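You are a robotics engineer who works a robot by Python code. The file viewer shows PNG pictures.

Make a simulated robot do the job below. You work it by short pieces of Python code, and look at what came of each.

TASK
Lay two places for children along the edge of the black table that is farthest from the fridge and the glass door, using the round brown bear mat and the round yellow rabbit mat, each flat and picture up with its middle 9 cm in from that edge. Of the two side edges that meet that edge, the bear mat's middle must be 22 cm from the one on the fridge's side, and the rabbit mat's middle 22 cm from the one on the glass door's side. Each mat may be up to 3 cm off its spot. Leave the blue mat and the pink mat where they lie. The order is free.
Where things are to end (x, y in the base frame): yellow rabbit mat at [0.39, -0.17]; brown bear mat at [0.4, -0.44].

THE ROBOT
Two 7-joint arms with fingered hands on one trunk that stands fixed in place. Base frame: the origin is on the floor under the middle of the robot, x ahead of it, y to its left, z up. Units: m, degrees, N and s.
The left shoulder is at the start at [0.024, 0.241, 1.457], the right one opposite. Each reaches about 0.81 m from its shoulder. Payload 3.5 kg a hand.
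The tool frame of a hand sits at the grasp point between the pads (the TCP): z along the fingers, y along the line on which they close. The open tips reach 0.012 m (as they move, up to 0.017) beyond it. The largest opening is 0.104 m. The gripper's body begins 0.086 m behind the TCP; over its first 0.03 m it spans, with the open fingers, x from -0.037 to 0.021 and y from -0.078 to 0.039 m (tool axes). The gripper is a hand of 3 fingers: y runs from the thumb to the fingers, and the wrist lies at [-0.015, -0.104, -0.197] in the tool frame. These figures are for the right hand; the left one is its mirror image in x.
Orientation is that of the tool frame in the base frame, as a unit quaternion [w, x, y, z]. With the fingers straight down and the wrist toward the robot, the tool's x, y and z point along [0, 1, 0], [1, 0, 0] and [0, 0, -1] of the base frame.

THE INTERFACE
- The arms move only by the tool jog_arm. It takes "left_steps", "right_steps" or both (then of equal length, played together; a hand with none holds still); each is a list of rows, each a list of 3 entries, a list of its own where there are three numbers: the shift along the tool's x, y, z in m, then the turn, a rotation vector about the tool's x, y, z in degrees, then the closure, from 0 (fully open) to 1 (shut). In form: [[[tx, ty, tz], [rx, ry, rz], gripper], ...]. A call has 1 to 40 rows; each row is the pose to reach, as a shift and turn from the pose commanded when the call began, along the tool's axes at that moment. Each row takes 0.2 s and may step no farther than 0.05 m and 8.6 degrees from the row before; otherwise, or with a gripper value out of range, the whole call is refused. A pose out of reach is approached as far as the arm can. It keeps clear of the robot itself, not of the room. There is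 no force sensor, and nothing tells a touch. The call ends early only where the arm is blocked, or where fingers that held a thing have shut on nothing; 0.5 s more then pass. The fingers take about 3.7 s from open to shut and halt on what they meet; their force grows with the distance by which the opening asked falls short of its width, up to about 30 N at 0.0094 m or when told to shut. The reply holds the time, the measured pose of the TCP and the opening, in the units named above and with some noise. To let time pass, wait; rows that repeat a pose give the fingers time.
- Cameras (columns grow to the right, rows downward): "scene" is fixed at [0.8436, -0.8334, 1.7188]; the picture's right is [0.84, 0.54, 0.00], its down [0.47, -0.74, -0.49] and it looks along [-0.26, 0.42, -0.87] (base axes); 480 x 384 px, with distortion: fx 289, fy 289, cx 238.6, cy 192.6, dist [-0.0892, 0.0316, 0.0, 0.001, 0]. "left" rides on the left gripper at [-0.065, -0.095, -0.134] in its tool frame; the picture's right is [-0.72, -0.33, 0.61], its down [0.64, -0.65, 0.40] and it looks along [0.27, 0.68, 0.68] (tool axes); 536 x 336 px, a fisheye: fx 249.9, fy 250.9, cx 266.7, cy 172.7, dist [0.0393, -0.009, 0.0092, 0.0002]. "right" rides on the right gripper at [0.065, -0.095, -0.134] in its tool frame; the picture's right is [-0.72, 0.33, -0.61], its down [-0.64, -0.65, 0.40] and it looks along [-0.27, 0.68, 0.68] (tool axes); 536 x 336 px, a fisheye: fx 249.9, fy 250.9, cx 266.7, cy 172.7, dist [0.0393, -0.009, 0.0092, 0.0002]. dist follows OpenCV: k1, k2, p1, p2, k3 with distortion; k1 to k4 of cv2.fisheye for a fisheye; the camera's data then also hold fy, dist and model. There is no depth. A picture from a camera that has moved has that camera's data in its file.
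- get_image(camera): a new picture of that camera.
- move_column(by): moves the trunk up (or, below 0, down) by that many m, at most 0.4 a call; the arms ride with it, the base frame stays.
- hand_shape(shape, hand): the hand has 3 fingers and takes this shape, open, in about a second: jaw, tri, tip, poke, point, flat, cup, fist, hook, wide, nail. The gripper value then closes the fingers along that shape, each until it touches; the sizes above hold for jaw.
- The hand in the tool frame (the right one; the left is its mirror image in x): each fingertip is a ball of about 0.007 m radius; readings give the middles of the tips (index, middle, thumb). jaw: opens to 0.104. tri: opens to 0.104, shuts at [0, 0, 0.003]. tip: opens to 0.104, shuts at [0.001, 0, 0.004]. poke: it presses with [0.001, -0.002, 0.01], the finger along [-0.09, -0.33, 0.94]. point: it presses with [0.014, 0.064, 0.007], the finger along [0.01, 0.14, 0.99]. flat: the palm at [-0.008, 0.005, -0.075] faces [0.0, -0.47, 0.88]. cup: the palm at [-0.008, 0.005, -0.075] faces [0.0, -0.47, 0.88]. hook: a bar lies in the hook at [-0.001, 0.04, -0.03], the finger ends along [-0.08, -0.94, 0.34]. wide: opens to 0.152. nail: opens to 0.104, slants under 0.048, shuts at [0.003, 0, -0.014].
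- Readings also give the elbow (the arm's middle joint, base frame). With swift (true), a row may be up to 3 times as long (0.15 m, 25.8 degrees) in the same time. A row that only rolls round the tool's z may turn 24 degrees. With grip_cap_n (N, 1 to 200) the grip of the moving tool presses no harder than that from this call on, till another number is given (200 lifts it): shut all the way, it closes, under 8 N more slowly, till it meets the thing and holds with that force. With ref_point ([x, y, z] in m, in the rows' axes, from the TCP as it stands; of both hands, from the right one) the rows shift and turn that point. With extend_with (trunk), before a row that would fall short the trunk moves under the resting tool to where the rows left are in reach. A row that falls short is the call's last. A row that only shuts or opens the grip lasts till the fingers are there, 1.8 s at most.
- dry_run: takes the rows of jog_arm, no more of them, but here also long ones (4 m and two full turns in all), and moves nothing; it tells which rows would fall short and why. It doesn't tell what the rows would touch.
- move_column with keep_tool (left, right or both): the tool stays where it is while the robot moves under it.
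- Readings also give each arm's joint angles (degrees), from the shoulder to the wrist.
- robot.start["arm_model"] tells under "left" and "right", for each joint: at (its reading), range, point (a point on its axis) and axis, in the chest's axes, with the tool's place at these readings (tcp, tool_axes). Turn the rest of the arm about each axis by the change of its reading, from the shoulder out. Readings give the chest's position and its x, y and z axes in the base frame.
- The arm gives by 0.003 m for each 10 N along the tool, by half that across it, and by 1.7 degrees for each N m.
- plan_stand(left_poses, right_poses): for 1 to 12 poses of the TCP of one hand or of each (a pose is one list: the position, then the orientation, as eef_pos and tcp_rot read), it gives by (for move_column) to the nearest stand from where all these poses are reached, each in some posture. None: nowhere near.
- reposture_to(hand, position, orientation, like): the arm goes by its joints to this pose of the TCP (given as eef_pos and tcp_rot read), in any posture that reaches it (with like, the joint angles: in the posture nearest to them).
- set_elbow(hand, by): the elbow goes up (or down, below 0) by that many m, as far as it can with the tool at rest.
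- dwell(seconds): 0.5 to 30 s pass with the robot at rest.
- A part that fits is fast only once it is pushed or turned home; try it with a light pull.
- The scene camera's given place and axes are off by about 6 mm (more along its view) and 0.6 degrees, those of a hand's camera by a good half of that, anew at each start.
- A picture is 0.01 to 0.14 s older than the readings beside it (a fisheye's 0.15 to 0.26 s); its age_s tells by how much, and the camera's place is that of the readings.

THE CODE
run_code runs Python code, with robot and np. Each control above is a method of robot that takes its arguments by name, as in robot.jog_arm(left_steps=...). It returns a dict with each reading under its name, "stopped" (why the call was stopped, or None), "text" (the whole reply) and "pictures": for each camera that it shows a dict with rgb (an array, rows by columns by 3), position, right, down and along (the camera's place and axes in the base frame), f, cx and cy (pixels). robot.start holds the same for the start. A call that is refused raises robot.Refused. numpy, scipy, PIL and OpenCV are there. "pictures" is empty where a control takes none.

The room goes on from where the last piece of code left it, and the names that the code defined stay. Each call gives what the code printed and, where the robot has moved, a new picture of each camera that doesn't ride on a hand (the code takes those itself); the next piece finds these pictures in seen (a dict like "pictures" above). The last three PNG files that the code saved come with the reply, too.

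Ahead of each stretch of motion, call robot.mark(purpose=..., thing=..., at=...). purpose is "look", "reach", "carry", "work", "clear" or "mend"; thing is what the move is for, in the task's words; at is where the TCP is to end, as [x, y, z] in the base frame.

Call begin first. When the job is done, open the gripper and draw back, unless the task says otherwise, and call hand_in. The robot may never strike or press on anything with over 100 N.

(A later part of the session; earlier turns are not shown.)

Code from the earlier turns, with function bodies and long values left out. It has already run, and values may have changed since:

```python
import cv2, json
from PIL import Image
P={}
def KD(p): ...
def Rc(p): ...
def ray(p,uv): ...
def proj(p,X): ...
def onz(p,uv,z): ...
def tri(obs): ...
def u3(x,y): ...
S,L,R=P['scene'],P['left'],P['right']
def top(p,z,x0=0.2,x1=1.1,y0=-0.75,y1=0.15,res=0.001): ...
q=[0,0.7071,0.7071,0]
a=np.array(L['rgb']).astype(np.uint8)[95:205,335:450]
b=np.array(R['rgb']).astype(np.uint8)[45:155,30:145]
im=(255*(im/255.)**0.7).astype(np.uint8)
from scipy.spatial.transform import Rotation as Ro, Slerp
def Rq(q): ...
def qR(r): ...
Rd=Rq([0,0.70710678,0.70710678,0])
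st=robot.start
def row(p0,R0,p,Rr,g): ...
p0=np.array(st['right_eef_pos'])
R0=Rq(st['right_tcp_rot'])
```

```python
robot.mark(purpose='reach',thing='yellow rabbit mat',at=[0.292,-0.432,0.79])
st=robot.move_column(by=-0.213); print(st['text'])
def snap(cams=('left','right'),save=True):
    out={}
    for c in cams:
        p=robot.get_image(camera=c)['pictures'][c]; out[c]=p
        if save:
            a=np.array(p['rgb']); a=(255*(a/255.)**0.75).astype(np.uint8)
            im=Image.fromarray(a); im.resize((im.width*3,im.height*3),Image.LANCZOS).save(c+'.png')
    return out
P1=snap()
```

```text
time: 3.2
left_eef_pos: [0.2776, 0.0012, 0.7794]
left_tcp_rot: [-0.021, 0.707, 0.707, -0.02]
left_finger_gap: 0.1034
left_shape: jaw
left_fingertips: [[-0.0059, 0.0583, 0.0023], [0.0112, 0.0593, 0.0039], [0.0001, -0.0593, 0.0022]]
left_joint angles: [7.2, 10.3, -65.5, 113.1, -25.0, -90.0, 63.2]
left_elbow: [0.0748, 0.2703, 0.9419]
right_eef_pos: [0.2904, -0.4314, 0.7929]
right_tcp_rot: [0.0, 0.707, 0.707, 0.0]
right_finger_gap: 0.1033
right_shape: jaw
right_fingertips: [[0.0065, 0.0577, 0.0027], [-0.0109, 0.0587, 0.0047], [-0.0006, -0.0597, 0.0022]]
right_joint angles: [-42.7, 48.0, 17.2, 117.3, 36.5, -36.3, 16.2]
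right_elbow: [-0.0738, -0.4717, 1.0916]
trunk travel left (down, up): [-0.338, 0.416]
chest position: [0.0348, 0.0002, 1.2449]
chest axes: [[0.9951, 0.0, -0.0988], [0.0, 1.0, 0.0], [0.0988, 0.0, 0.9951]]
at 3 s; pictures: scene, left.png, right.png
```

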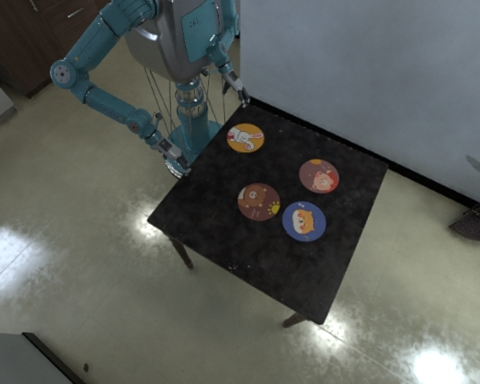

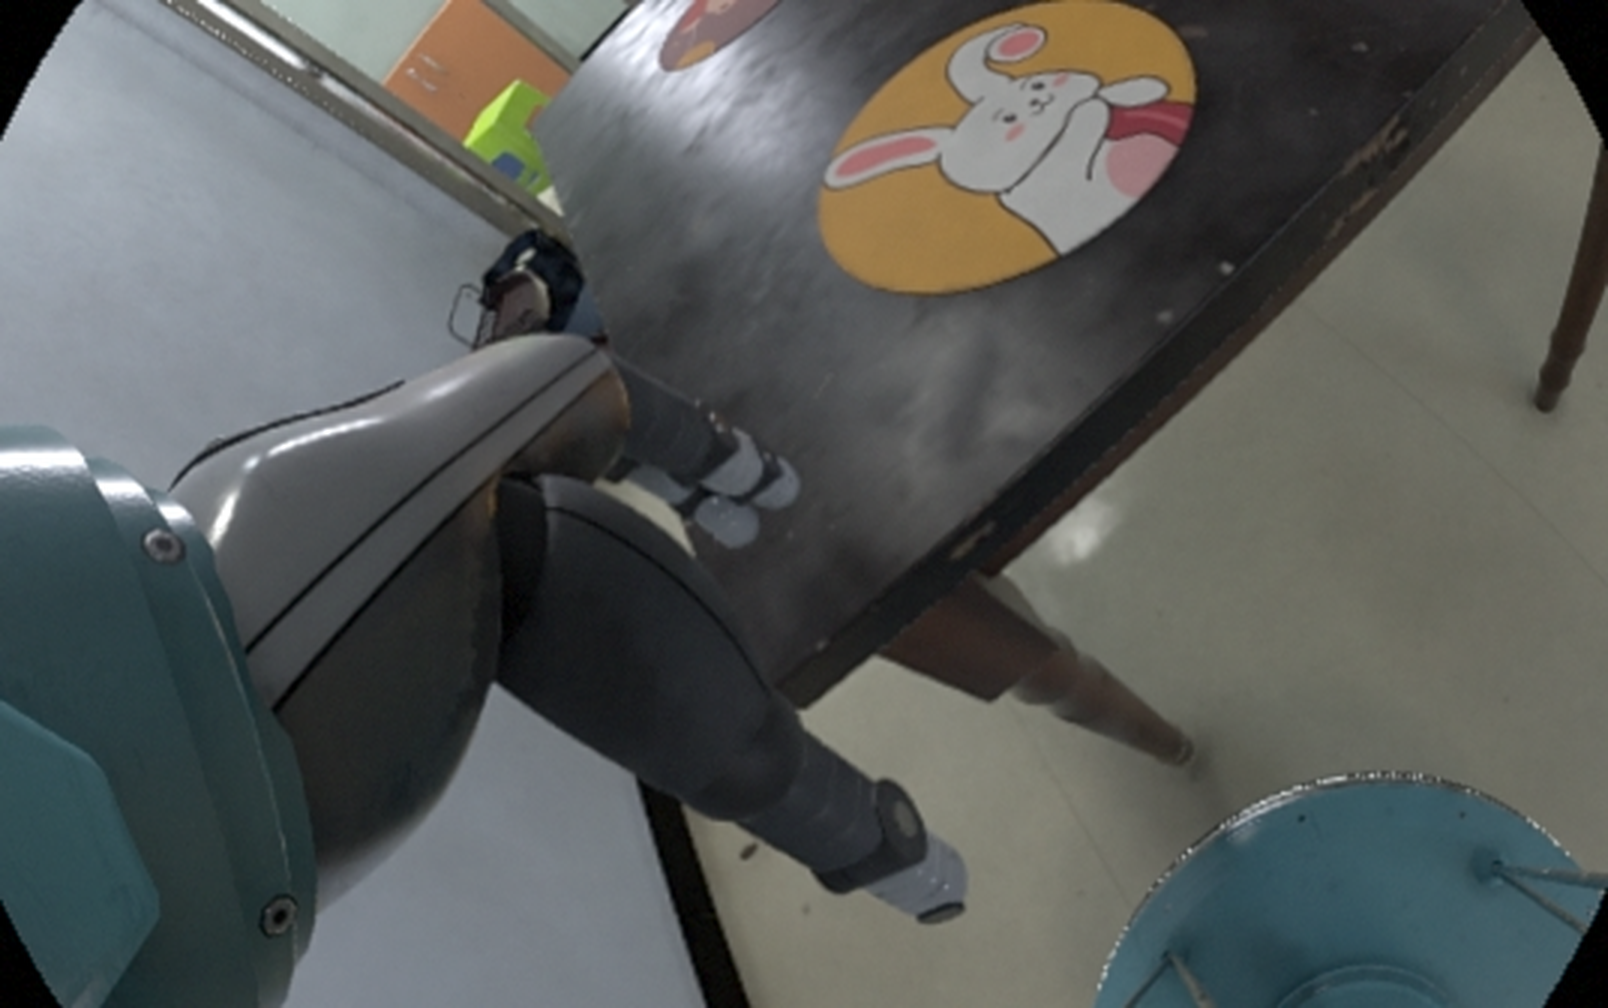

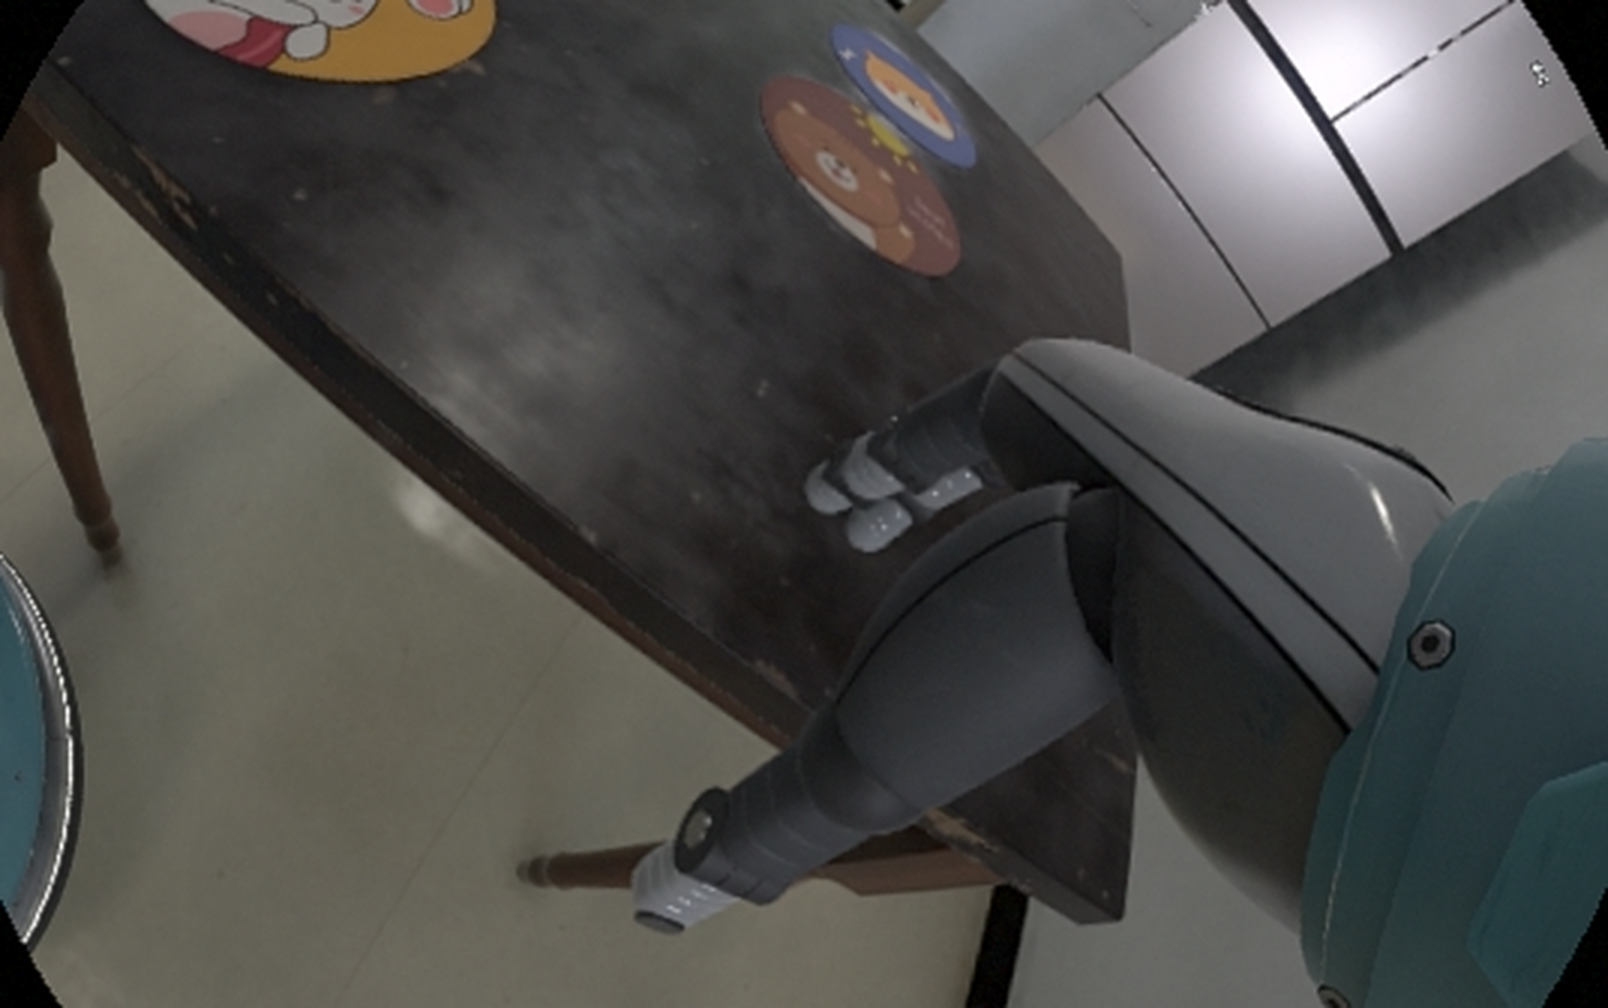

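```python
from scipy.optimize import least_squares
def patch(p,c,z,half,res=0.0005):
    g=np.arange(half,-half-1e-9,-res)
    X,Y=np.meshgrid(c[0]+g,c[1]+g,indexing='ij')
    uv=proj(p,np.c_[X.ravel(),Y.ravel(),np.full(X.size,z)]).reshape(*X.shape,2).astype(np.float32)
    h,w=np.array(p['rgb']).shape[:2]
    ok=((uv[...,0]>0)&(uv[...,0]<w-1)&(uv[...,1]>0)&(uv[...,1]<h-1)).mean()
    return cv2.remap(np.array(p['rgb']).astype(np.uint8),uv[...,0],uv[...,1],cv2.INTER_CUBIC),ok
def match(pref,p,c,z=0.753,h=0.016,s=0.025,c2=None):
    c2=c if c2 is None else c2
    a,_=patch(pref,c,z,h); b,_=patch(p,c2,z,h+s)
    m=cv2.matchTemplate(cv2.GaussianBlur(b,(0,0),2),cv2.GaussianBlur(a,(0,0),2),cv2.TM_CCOEFF_NORMED)
    i,j=np.unravel_index(m.argmax(),m.shape)
    cc=np.array([c2[0]+s-i*0.0005,c2[1]+s-j*0.0005])
    return cc,m.max()*(patch(p,cc,z,h)[1]>0.999)
feats=[(0.457,-0.181),(0.472,-0.098),(0.416,-0.158),(0.375,-0.172),(0.39,-0.12),(0.437,-0.135),(0.365,-0.125),(0.382,-0.195),
       (0.598,-0.361),(0.695,-0.367),(0.644,-0.384),(0.626,-0.319),(0.605,-0.414),(0.565,-0.38),
       (0.773,-0.301),(0.80,-0.362),(0.74,-0.09),(0.80,-0.163)]
views=[('R',R),('R',P1['right']),('L',L),('L',P1['left']),('S',S)]
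obs=[]
for k,c in enumerate(feats):
    o=[]
    for v,(n,p) in enumerate(views):
        cc,sc=match(R,p,c)
        o.append((np.round((cc-c)*1000,1).tolist(),round(float(sc),2)))
        if sc>0.8: obs.append((k,v,proj(p,[*cc,0.753])[0]))
    print(c,o[1:])
def corr(p,e):
    q=dict(p); M=Rc(p); M2=Ro.from_rotvec(e[3:]).as_matrix().T@M
    q['position']=np.array(p['position'])+e[:3]@M; q['right'],q['down'],q['along']=M2; return q
idx={'R':0,'L':6,'S':12}
def bundle(views,obs,feats):
    sig=np.r_[[0.0025]*3,[np.radians(.25)]*3,[0.0025]*3,[np.radians(.25)]*3,[0.005,0.005,0.008],[np.radians(.45)]*3]
    def res(x):
        cams=[corr(p,x[idx[n]:idx[n]+6]) for n,p in views]
        r=[(proj(cams[v],[*x[19+2*k:21+2*k],x[18]])[0]-uv)/0.4 for k,v,uv in obs]
        return np.r_[np.concatenate(r),x[:18]/sig]
    s=least_squares(res,np.r_[np.zeros(18),0.753,np.ravel(feats)],loss='soft_l1',f_scale=2,x_scale=0.003)
    C=np.linalg.inv(s.jac.T@s.jac)
    print('z',s.x[18],'+-',C[18,18]**.5,'rms',np.sqrt(np.mean(s.fun[:-18]**2))*0.4)
    for n,i in idx.items(): print(n,np.round(s.x[i:i+3]*1000,1),np.round(np.degrees(s.x[i+3:i+6]),2))
    return s.x
X=bundle(views,obs,feats)
# fingertips overlay for a check of the right camera
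p=corr(P1['right'],X[:6]); 
tips=np.array(st['right_eef_pos'])+Rq(st['right_tcp_rot']).apply(st['right_fingertips'])
a=cv2.resize((255*(np.array(p['rgb'])/255.)**0.6).astype(np.uint8),None,fx=6,fy=6,interpolation=cv2.INTER_CUBIC)
for t in tips:
    uv=(proj(p,t)[0]+.5)*6-.5; rr=0.007/np.linalg.norm(t-p['position'])*250*6
    cv2.circle(a,(int(uv[0]),int(uv[1])),int(rr),(0,255,0),1)
Image.fromarray(a[800:1950,1150:2050]).save('z.png')
```

```text
(0.457, -0.181) [([-25.0, -21.0], 0.28), ([-2.0, 0.0], 0.95), ([-7.5, 2.5], 0.94), ([1.0, 14.0], 0.77)]
(0.472, -0.098) [([25.0, 25.0], 0.0), ([-1.0, -0.5], 0.96), ([-7.0, 0.0], 0.93), ([1.0, 15.0], 0.85)]
(0.416, -0.158) [([-2.5, -23.0], 0.0), ([-1.5, 0.0], 0.96), ([-5.5, 2.5], 0.95), ([0.5, 15.0], 0.7)]
(0.375, -0.172) [([-6.0, -5.0], 0.99), ([-1.5, 0.5], 0.99), ([-5.0, 3.5], 0.99), ([-0.5, 15.5], 0.93)]
(0.39, -0.12) [([-22.5, -25.0], 0.0), ([-1.0, 0.0], 1.0), ([-4.5, 1.5], 0.99), ([0.5, 15.5], 0.93)]
(0.437, -0.135) [([-25.0, -25.0], 0.0), ([-1.5, 0.0], 0.99), ([-6.0, 1.5], 0.98), ([1.0, 15.5], 0.9)]
(0.365, -0.125) [([-9.5, -21.5], 0.0), ([-0.5, 0.5], 0.99), ([-3.0, 2.0], 0.99), ([0.0, 16.5], 0.95)]
(0.382, -0.195) [([-5.5, -4.0], 0.99), ([-1.5, 0.5], 0.99), ([-4.5, 4.0], 0.99), ([0.0, 15.0], 0.95)]
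(0.598, -0.361) [([-9.0, 0.0], 0.97), ([-4.5, 0.0], 0.97), ([25.0, 25.0], 0.0), ([2.0, 11.0], 0.93)]
(0.695, -0.367) [([-11.0, 0.0], 0.81), ([-6.0, -0.5], 0.97), ([25.0, 25.0], 0.0), ([2.5, 10.0], 0.97)]
(0.644, -0.384) [([-10.0, 0.0], 0.99), ([-5.5, 0.0], 0.99), ([25.0, 25.0], 0.0), ([2.5, 10.0], 0.99)]
(0.626, -0.319) [([-10.0, -1.0], 0.99), ([-4.5, -0.5], 0.99), ([25.0, 25.0], 0.0), ([2.0, 11.0], 0.98)]
(0.605, -0.414) [([-10.0, 1.0], 0.98), ([-5.5, 0.5], 0.99), ([25.0, 25.0], 0.0), ([1.5, 10.0], 0.98)]
(0.565, -0.38) [([-8.5, 0.0], 0.99), ([-4.5, 1.0], 0.99), ([25.0, 25.0], 0.0), ([1.5, 12.0], 0.99)]
(0.773, -0.301) [([-12.0, -1.0], 0.97), ([-6.5, -2.0], 0.97), ([25.0, 25.0], 0.0), ([3.0, 10.0], 0.94)]
(0.8, -0.362) [([-12.5, 0.0], 0.97), ([-7.5, -1.5], 0.98), ([25.0, 25.0], 0.0), ([3.0, 9.0], 0.96)]
(0.74, -0.09) [([25.0, 25.0], 0.0), ([-4.5, -4.0], 0.95), ([-24.0, 25.0], 0.34), ([3.0, 13.5], 0.96)]
(0.8, -0.163) [([25.0, 25.0], 0.0), ([-5.5, -3.5], 0.96), ([-25.0, 21.0], 0.0), ([4.0, 12.0], 0.94)]
z 0.7453362165808706 +- 0.0018856630550003288 rms 0.10039823150680759
R [ 1.4 -0.4  0.3] [-0.35 -0.05  0.03]
L [-0.3  2.8  0.8] [ 0.05 -0.26 -0.22]
S [-1.2  5.1 -6.3] [-0.51 -0.15  0.04]
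at 3 s; pictures: z.png
```

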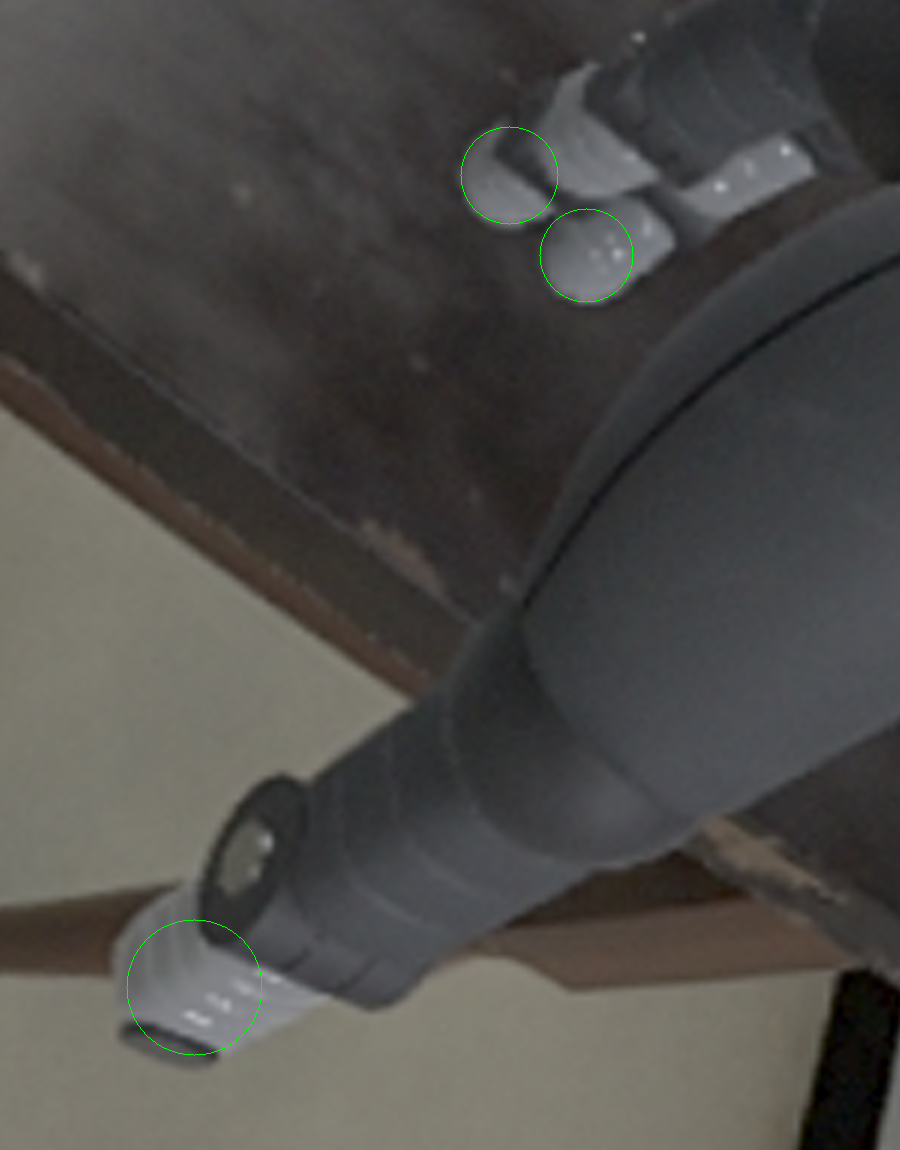

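```python
from scipy.ndimage import map_coordinates, gaussian_filter1d
ZM=X[18]
def C(n,p): return corr(p,X[idx[n]:idx[n]+6])
def samp(p,pts,z):
    uv=proj(p,np.c_[pts,np.full(len(pts),z)]); a=np.array(p['rgb']).astype(float)
    return np.stack([map_coordinates(a[...,k],[uv[:,1],uv[:,0]],order=1,cval=np.nan) for k in range(3)],1)
def circ(p,c,ch=0,r0=0.08,w=0.02):
    c=np.array(c,float)
    for it in range(2):
        pts=[]
        for a in np.radians(np.arange(0,360,5)):
            d=np.array([np.cos(a),np.sin(a)]); rs=np.arange(r0-w,r0+w,0.0005)
            v=samp(p,c+rs[:,None]*d,ZM)[:,ch]
            if np.isnan(v).any(): continue
            g=gaussian_filter1d(v,2,order=1); pts.append(c+rs[g.argmin()]*d)
        pts=np.array(pts)
        s=least_squares(lambda x:np.linalg.norm(pts-x[:2],axis=1)-x[2],[*c,r0],loss='cauchy',f_scale=0.001)
        c=s.x[:2]; w=0.007
    return np.round(s.x,4)
for n,p in [('R',R),('L',L),('S',S)]:
    q_=C(n,p)
    print(n,'rabbit',circ(q_,(0.428,-0.14)),'bear',circ(q_,(0.633,-0.376)),'pink',circ(q_,(0.78,-0.145)),'blue',circ(q_,(0.815,-0.355),2))
def line(p,a,b,w=0.015):
    a=np.array(a);b=np.array(b);d=(b-a)/np.linalg.norm(b-a);n=np.array([-d[1],d[0]]);pts=[]
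    for t in np.linspace(0,1,30):
        c=a+t*(b-a); rs=np.arange(-w,w,0.0005); v=samp(p,c+rs[:,None]*n,ZM-0.002).mean(1)
        if np.isnan(v).any(): continue
        pts.append([t,rs[np.abs(gaussian_filter1d(v,2,order=1)).argmax()]])
    pts=np.array(pts); s=least_squares(lambda x:x[0]+x[1]*pts[:,0]-pts[:,1],[np.median(pts[:,1]),0],loss='cauchy',f_scale=0.001).x
    return np.round(a+s[0]*n,4),np.round(b+(s[0]+s[1])*n,4)
print('near',line(C('S',S),(0.303,0.0),(0.322,-0.62)))
print('right',line(C('S',S),(0.35,-0.665),(0.95,-0.648)))
print('left',line(C('L',L),(0.33,0.045),(0.9,0.06)),line(C('R',R),(0.38,0.045),(0.7,0.055)))
t=top(C('S',S),ZM); Image.fromarray((255*(t/255.)**0.7).astype(np.uint8)).save('z.png')
p0=np.array(st['right_eef_pos']);R0=Rq(st['right_tcp_rot'])
for x in [0.633,0.62,0.61,0.60]:
    print(x,robot.dry_run(right_steps=[row(p0,R0,pp,Rd,0.5) for pp in [[.428,-.14,.78],[.428,-.14,.758],[.394,-.172,.758],[.4,-.18,.79],[x,-.38,.79],[x,-.38,.758],[x-.23,-.445,.758]]])['text'])
```

```text
R rabbit [ 0.4307 -0.139   0.0802] bear [ 0.6377 -0.3767  0.08  ] pink [ 0.7835 -0.1462  0.0796] blue [ 0.8197 -0.3568  0.0798]
L rabbit [ 0.4306 -0.1396  0.0799] bear [ 0.6373 -0.376   0.0801] pink [ 0.784  -0.1481  0.0796] blue [ 0.8196 -0.3568  0.0805]
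S rabbit [ 0.4309 -0.1395  0.0806] bear [ 0.6376 -0.3759  0.0807] pink [ 0.7833 -0.1468  0.0808] blue [ 0.8196 -0.3564  0.0806]
near (array([3.056e-01, 1.000e-04]), array([ 0.3225, -0.62  ]))
right (array([ 0.3502, -0.6703]), array([ 0.9502, -0.6538]))
left (array([0.33  , 0.0454]), array([0.8999, 0.0621])) (array([0.3799, 0.0471]), array([0.7   , 0.0558]))
0.633 every row is in reach
right fingertips at the last pose, as now bent (base frame): [[0.462, -0.438, 0.753], [0.463, -0.455, 0.752], [0.345, -0.445, 0.754]]
0.62 every row is in reach
right fingertips at the last pose, as now bent (base frame): [[0.449, -0.438, 0.753], [0.45, -0.455, 0.752], [0.332, -0.445, 0.754]]
0.61 every row is in reach
right fingertips at the last pose, as now bent (base frame): [[0.439, -0.438, 0.753], [0.44, -0.455, 0.752], [0.322, -0.445, 0.754]]
0.6 every row is in reach
right fingertips at the last pose, as now bent (base frame): [[0.429, -0.438, 0.753], [0.43, -0.455, 0.752], [0.312, -0.445, 0.754]]
at 3 s; pictures: scene, z.png
```

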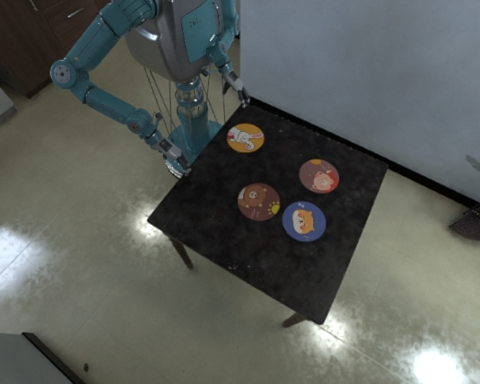

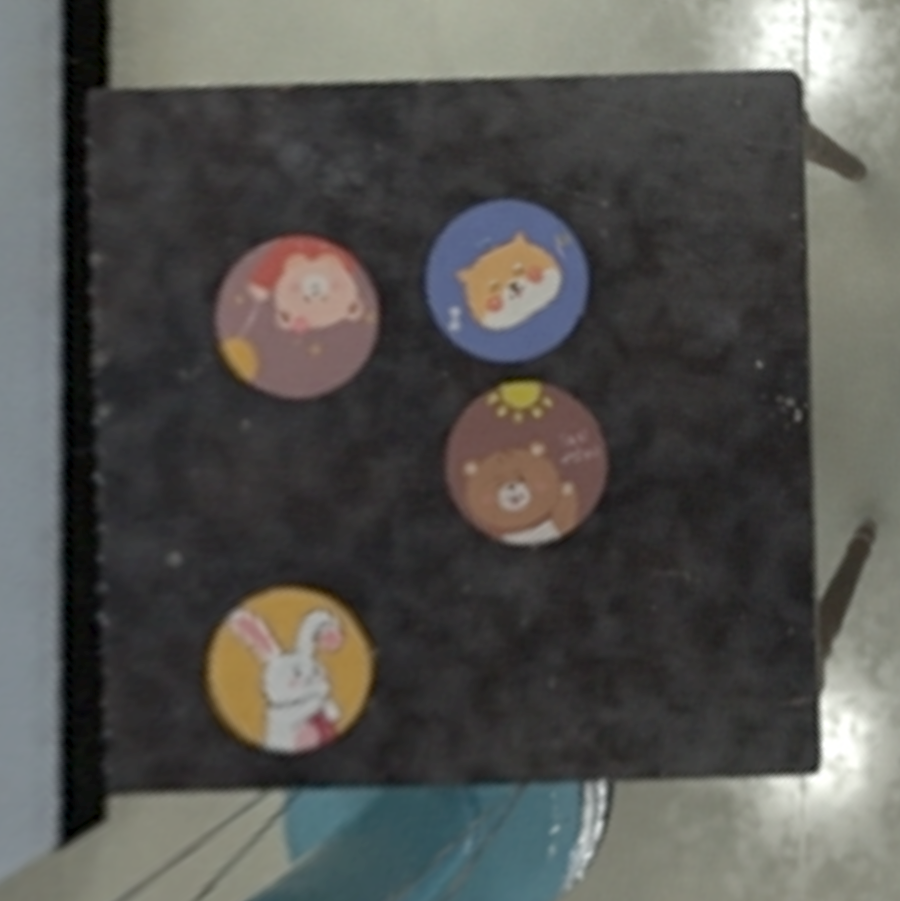

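```python
RAB=np.array([0.4307,-0.1393]); BEAR=np.array([0.6375,-0.3762])
TR=np.array([0.396,-0.172]); TB=np.array([0.404,-0.444])
cmd={'p':np.array(st['right_eef_pos']),'R':Rd,'g':0.0}
def ease(n): t=np.arange(1,n+1)/n; return t*t*(3-2*t)
def show(s):
    print('stopped',s['stopped'],'t',s['time'],'cmd',np.round(cmd['p'],4))
    for k in ['right_eef_pos','right_tcp_rot','right_finger_gap','right_fingertips','right_joint angles','left_eef_pos','chest position']: print(' ',k,s[k])
    tp=np.array(s['right_eef_pos'])+Rq(s['right_tcp_rot']).apply(s['right_fingertips'])
    print('  tip bottoms',np.round(tp[:,2]-0.007,4))
def go(pts,gs=None,Rs=None,**kw):
    global st
    gs=[cmd['g']]*len(pts) if gs is None else gs
    Rs=[cmd['R']]*len(pts) if Rs is None else Rs
    rows=[row(cmd['p'],cmd['R'],p,r,g) for p,r,g in zip(pts,Rs,gs)]
    st=robot.jog_arm(right_steps=rows,**kw)
    cmd.update(p=np.array(pts[-1]),R=Rs[-1],g=gs[-1]); show(st)
    if st['stopped']: print(st['text'])
a=cmd['p'].copy(); b=np.r_[RAB,0.774]
s=ease(12); pts=[a+(b-a)*u+[0,0,0.02*np.sin(np.pi*u)] for u in s]
robot.mark(purpose='reach',thing='yellow rabbit mat',at=b.tolist())
go(pts,gs=np.minimum(0.4,np.arange(1,13)*0.04).tolist())
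P2=snap(('right',))
```

```text
stopped None t 6.0 cmd [ 0.4307 -0.1393  0.774 ]
  right_eef_pos [0.4312, -0.1395, 0.7734]
  right_tcp_rot [0.001, 0.707, 0.707, -0.001]
  right_finger_gap 0.0607
  right_fingertips [[0.0059, 0.038, 0.0042], [-0.0107, 0.0377, 0.0045], [-0.0002, -0.0382, 0.0023]]
  right_joint angles [6.6, 12.6, -28.2, 106.4, -7.6, -69.2, 32.6]
  left_eef_pos [0.2776, -0.0006, 0.7772]
  chest position [0.0348, 0.0002, 1.2452]
  tip bottoms [0.7622 0.7619 0.7641]
at 6 s; pictures: scene, right.png
```

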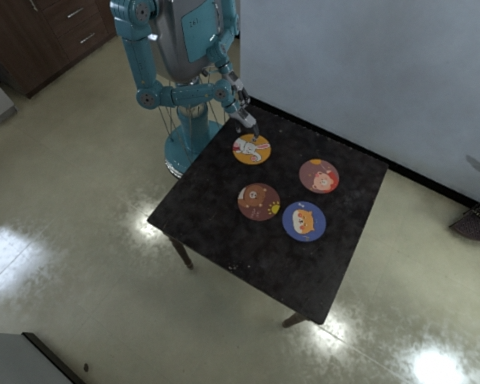

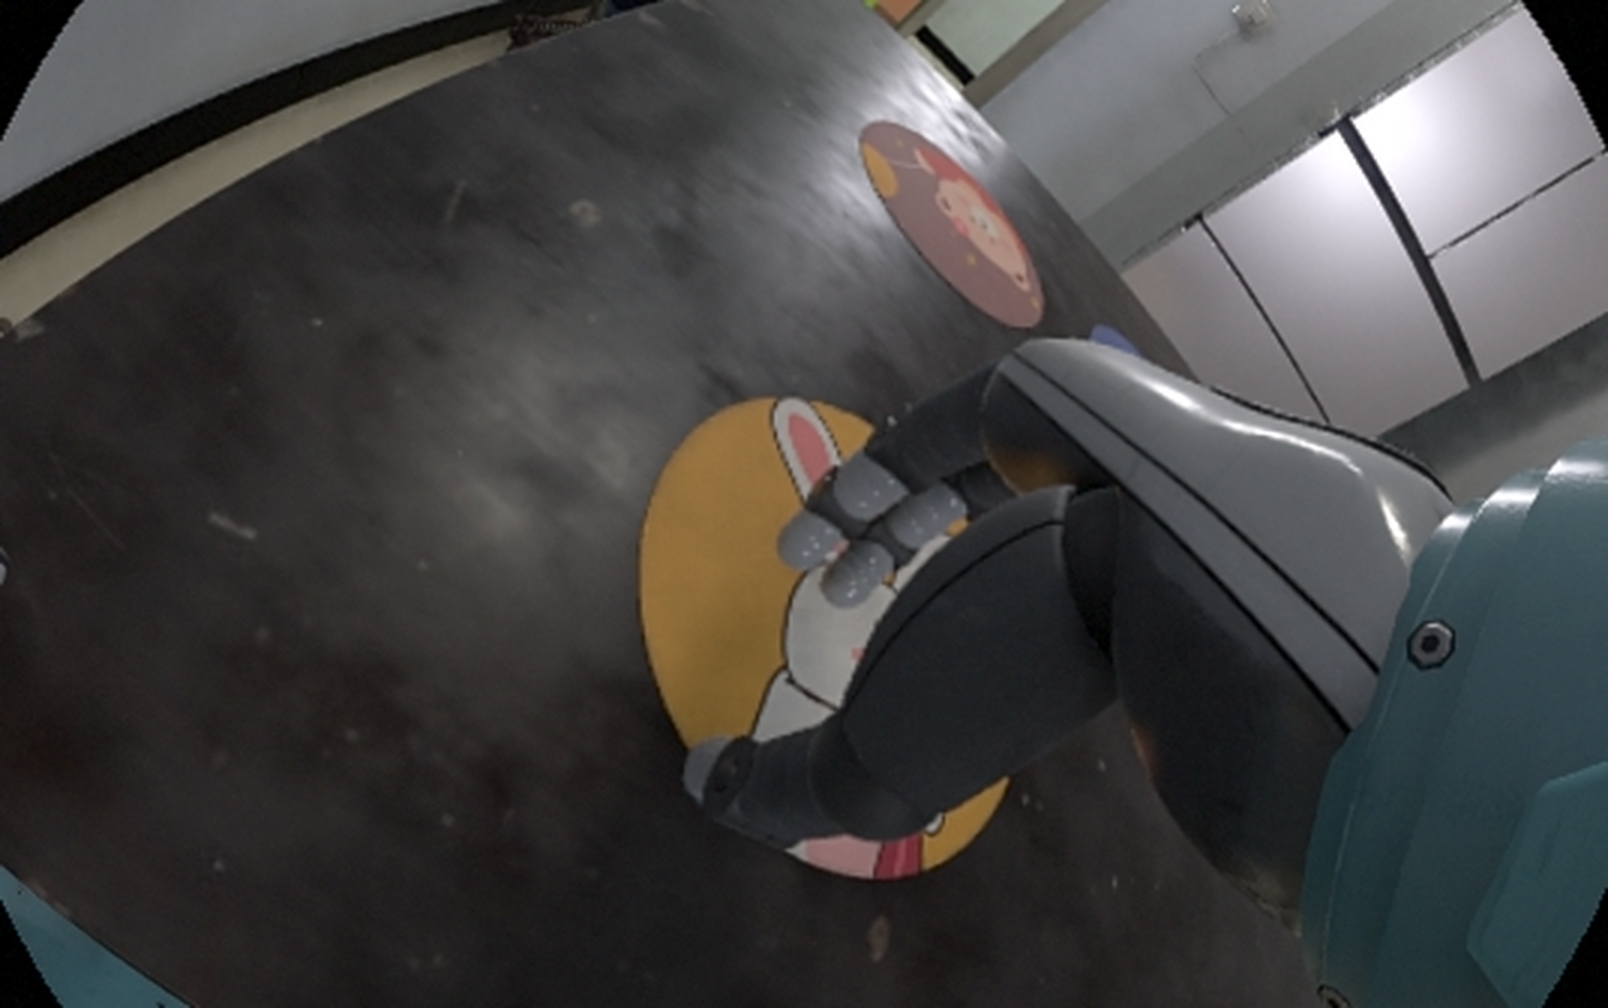

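```python
views.append(('R',P2['right']))
f2=[(0.478,-0.096),(0.40,-0.105),(0.425,-0.10),(0.74,-0.09),(0.80,-0.163)]
for c in f2:
    k=len(feats); feats.append(c); o=[]
    for v,(n,p) in enumerate(views):
        cc,sc=match(C('R',R),C(n,p),c,z=ZM,h=0.014,s=0.012)
        o.append((np.round((cc-c)*1000,1).tolist(),round(float(sc),2)))
        if sc>0.85: obs.append((k,v,proj(C(n,p),[*cc,ZM])[0]))
    print(c,o[1:])
X2=bundle(views,obs,feats)
print(circ(C('R',P2['right']),RAB,w=0.008))
```

```text
(0.478, -0.096) [([12.0, 12.0], 0.0), ([0.0, 0.0], 0.97), ([0.5, -0.5], 0.96), ([-0.5, -1.5], 0.81), ([-4.0, 4.5], 0.14)]
(0.4, -0.105) [([12.0, 12.0], 0.0), ([0.0, -0.5], 0.99), ([0.0, 0.0], 0.98), ([0.0, 0.0], 0.88), ([12.0, -11.0], 0.12)]
(0.425, -0.1) [([12.0, 12.0], 0.0), ([-0.5, 0.0], 0.95), ([-0.5, 0.0], 0.93), ([-4.0, 3.5], 0.76), ([-12.0, -1.5], 0.17)]
(0.74, -0.09) [([12.0, 12.0], 0.0), ([1.5, -0.5], 0.96), ([12.0, -3.0], 0.08), ([-1.0, 0.0], 0.96), ([2.0, -2.0], 0.41)]
(0.8, -0.163) [([12.0, 12.0], 0.0), ([1.5, -0.5], 0.96), ([1.0, 2.0], 0.0), ([1.0, 0.0], 0.9), ([-1.5, 1.0], 0.94)]
z 0.7451874770916014 +- 0.0018774583511192628 rms 0.10527924654201644
R [ 1.4 -0.4  0.3] [-0.31 -0.05 -0.  ]
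L [-0.2  2.9  0.9] [ 0.01 -0.28 -0.27]
S [-0.8  5.  -7. ] [-0.52 -0.15  0.  ]
[ 0.4286 -0.14    0.0782]
at 6 s; pictures: none, as the robot has not moved
```

```python
a=cmd['p'].copy(); b=np.r_[RAB,0.755]
robot.mark(purpose='reach',thing='yellow rabbit mat',at=b.tolist())
go([a+(b-a)*u for u in [0.3,0.6,0.82,0.94,1]])
P3=snap(('right',))
```

```text
stopped None t 7.3 cmd [ 0.4307 -0.1393  0.755 ]
  right_eef_pos [0.4347, -0.1386, 0.7591]
  right_tcp_rot [0.006, 0.707, 0.707, 0.007]
  right_finger_gap 0.0606
  right_fingertips [[0.0064, 0.0372, 0.0037], [-0.011, 0.0371, 0.0035], [0.0002, -0.0385, 0.003]]
  right_joint angles [6.1, 12.1, -28.4, 103.3, -9.0, -65.1, 33.5]
  left_eef_pos [0.2771, -0.0006, 0.7774]
  chest position [0.0338, -0.0002, 1.2456]
  tip bottoms [0.7491 0.7493 0.7484]
at 7 s; pictures: scene, right.png
```

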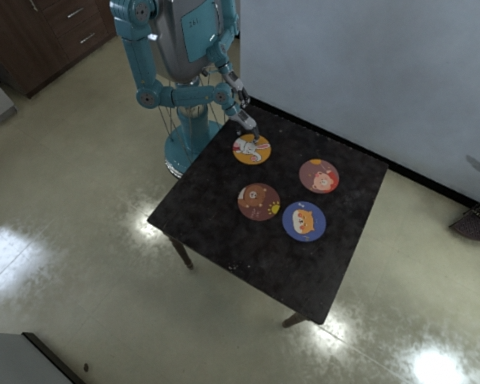

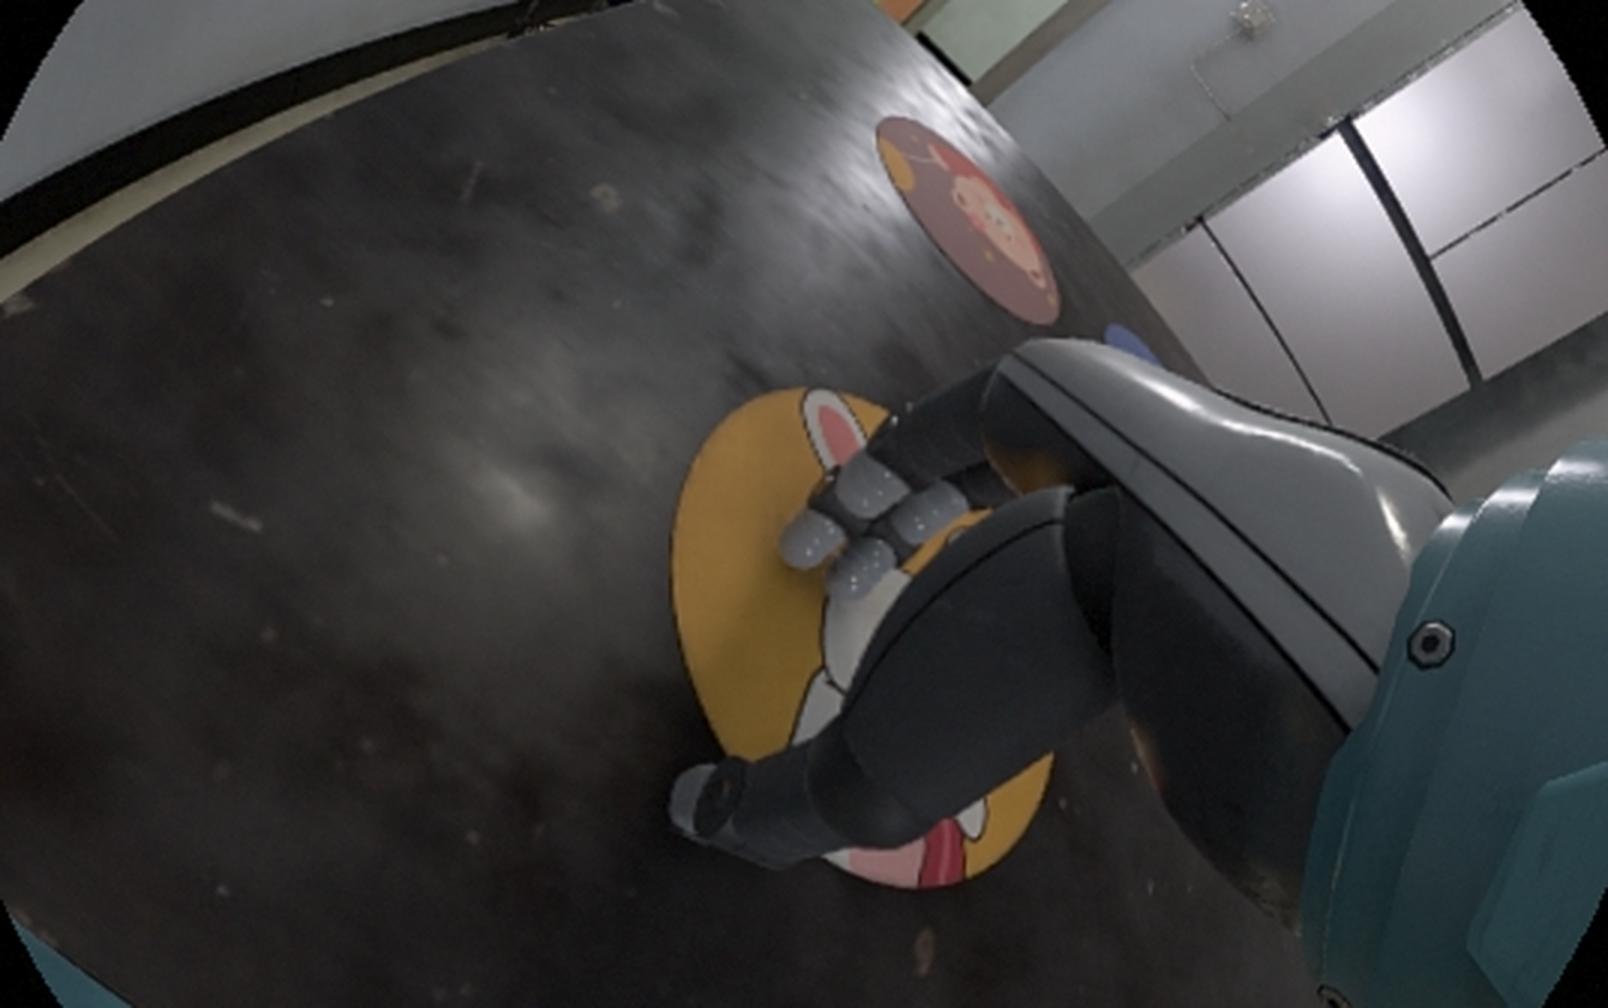

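```python
def overlay(p,s,c,z=0.749):
    p=C('R',p)
    tips=np.array(s['right_eef_pos'])+Rq(s['right_tcp_rot']).apply(s['right_fingertips'])
    a=cv2.resize((255*(np.array(p['rgb'])/255.)**0.6).astype(np.uint8),None,fx=6,fy=6,interpolation=cv2.INTER_CUBIC)
    for t in tips:
        uv=(proj(p,t)[0]+.5)*6-.5; rr=0.007/np.linalg.norm(t-p['position'])*250*6
        cv2.circle(a,(int(uv[0]),int(uv[1])),int(rr),(0,255,0),1)
    an=np.radians(np.arange(0,360,6))
    for uv in (proj(p,np.c_[c[0]+.08*np.cos(an),c[1]+.08*np.sin(an),np.full(len(an),z)])+.5)*6-.5:
        cv2.circle(a,(int(uv[0]),int(uv[1])),2,(255,0,0),-1)
    return a[700:1950,1150:2250]
Image.fromarray(overlay(P3['right'],st,RAB)).save('z.png')
r=robot.get_image(camera='scene'); sc=r['pictures']['scene']
a=(255*(np.array(sc['rgb'])/255.)**0.6).astype(np.uint8)[85:185,205:305]
Image.fromarray(a).resize((1000,1000),Image.BICUBIC).save('z2.png')
print(r['text'])
```

```text
taken
at 7 s; pictures: z.png, z2.png
```

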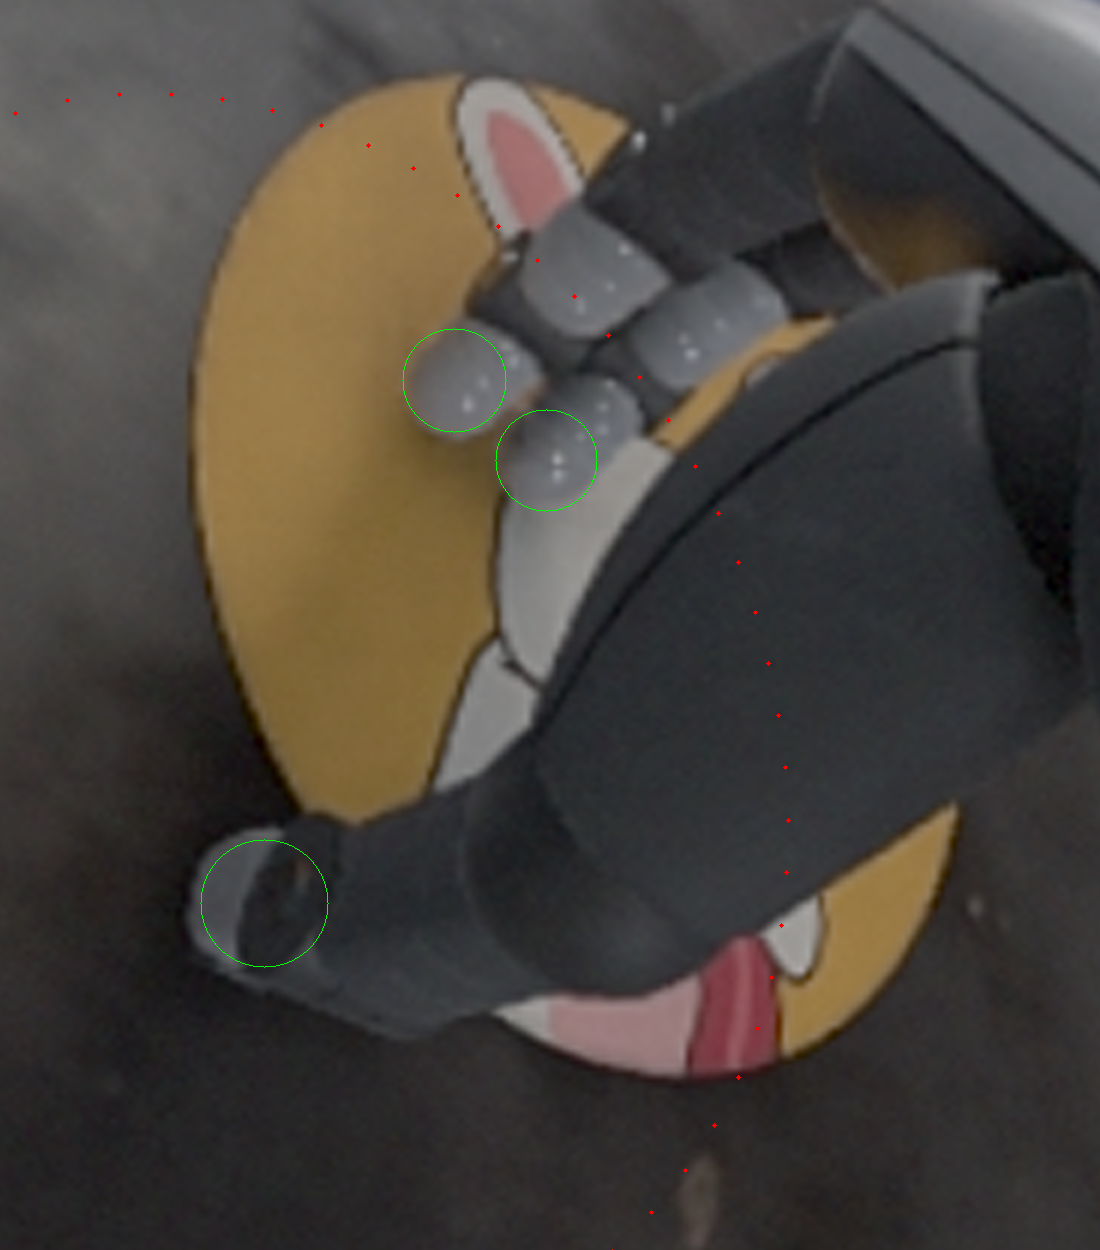

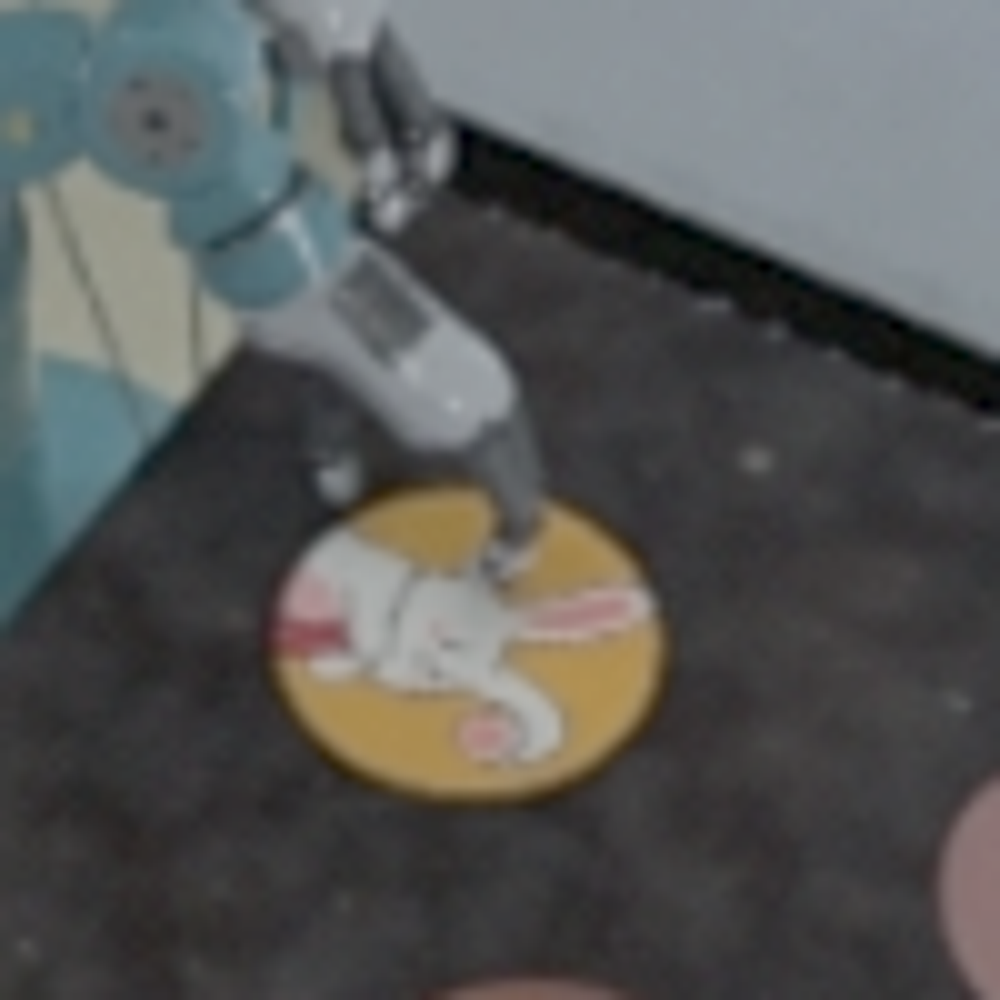

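```python
def mats(sc,guess):
    q_=C('S',sc); out={}
    for k,c in guess.items():
        out[k]=circ(q_,c,2 if k=='blue' else 0); print(k,out[k])
    t=top(q_,ZM); t=(255*(t/255.)**0.7).astype(np.uint8)
    px=lambda c:(int(round((0.15-c[1])*1000)),int(round((1.1-c[0])*1000)))
    for k,c in out.items(): cv2.circle(t,px(c),80,(255,0,0),1)
    for c in (TR,TB): cv2.drawMarker(t,px(c),(0,255,0))
    Image.fromarray(t).save('top.png'); return out
g=onz(C('S',sc),[251.5,149],ZM)[0][:2]; print(g)
G=dict(rabbit=g,bear=BEAR,pink=(0.7835,-0.147),blue=(0.8196,-0.3566))
M=mats(sc,G)
print(np.array(st['right_eef_pos'])+Rq(st['right_tcp_rot']).apply(st['right_fingertips']))
im=np.hstack([patch(C('R',p),(0.47,-0.16),0.748,0.15)[0] for p in (R,P2['right'],P3['right'])])
Image.fromarray((255*(im/255.)**0.7).astype(np.uint8)).save('z.png')
```

```text
[ 0.48792321 -0.17949585]
rabbit [ 0.4853 -0.1762  0.0808]
bear [ 0.6376 -0.3759  0.0806]
pink [ 0.7833 -0.1468  0.0807]
blue [ 0.8195 -0.3565  0.0805]
[[ 0.47196166 -0.13219526  0.75609364]
 [ 0.47185822 -0.14959552  0.75626716]
 [ 0.39626166 -0.13839526  0.75539293]]
at 7 s; pictures: top.png, z.png
```

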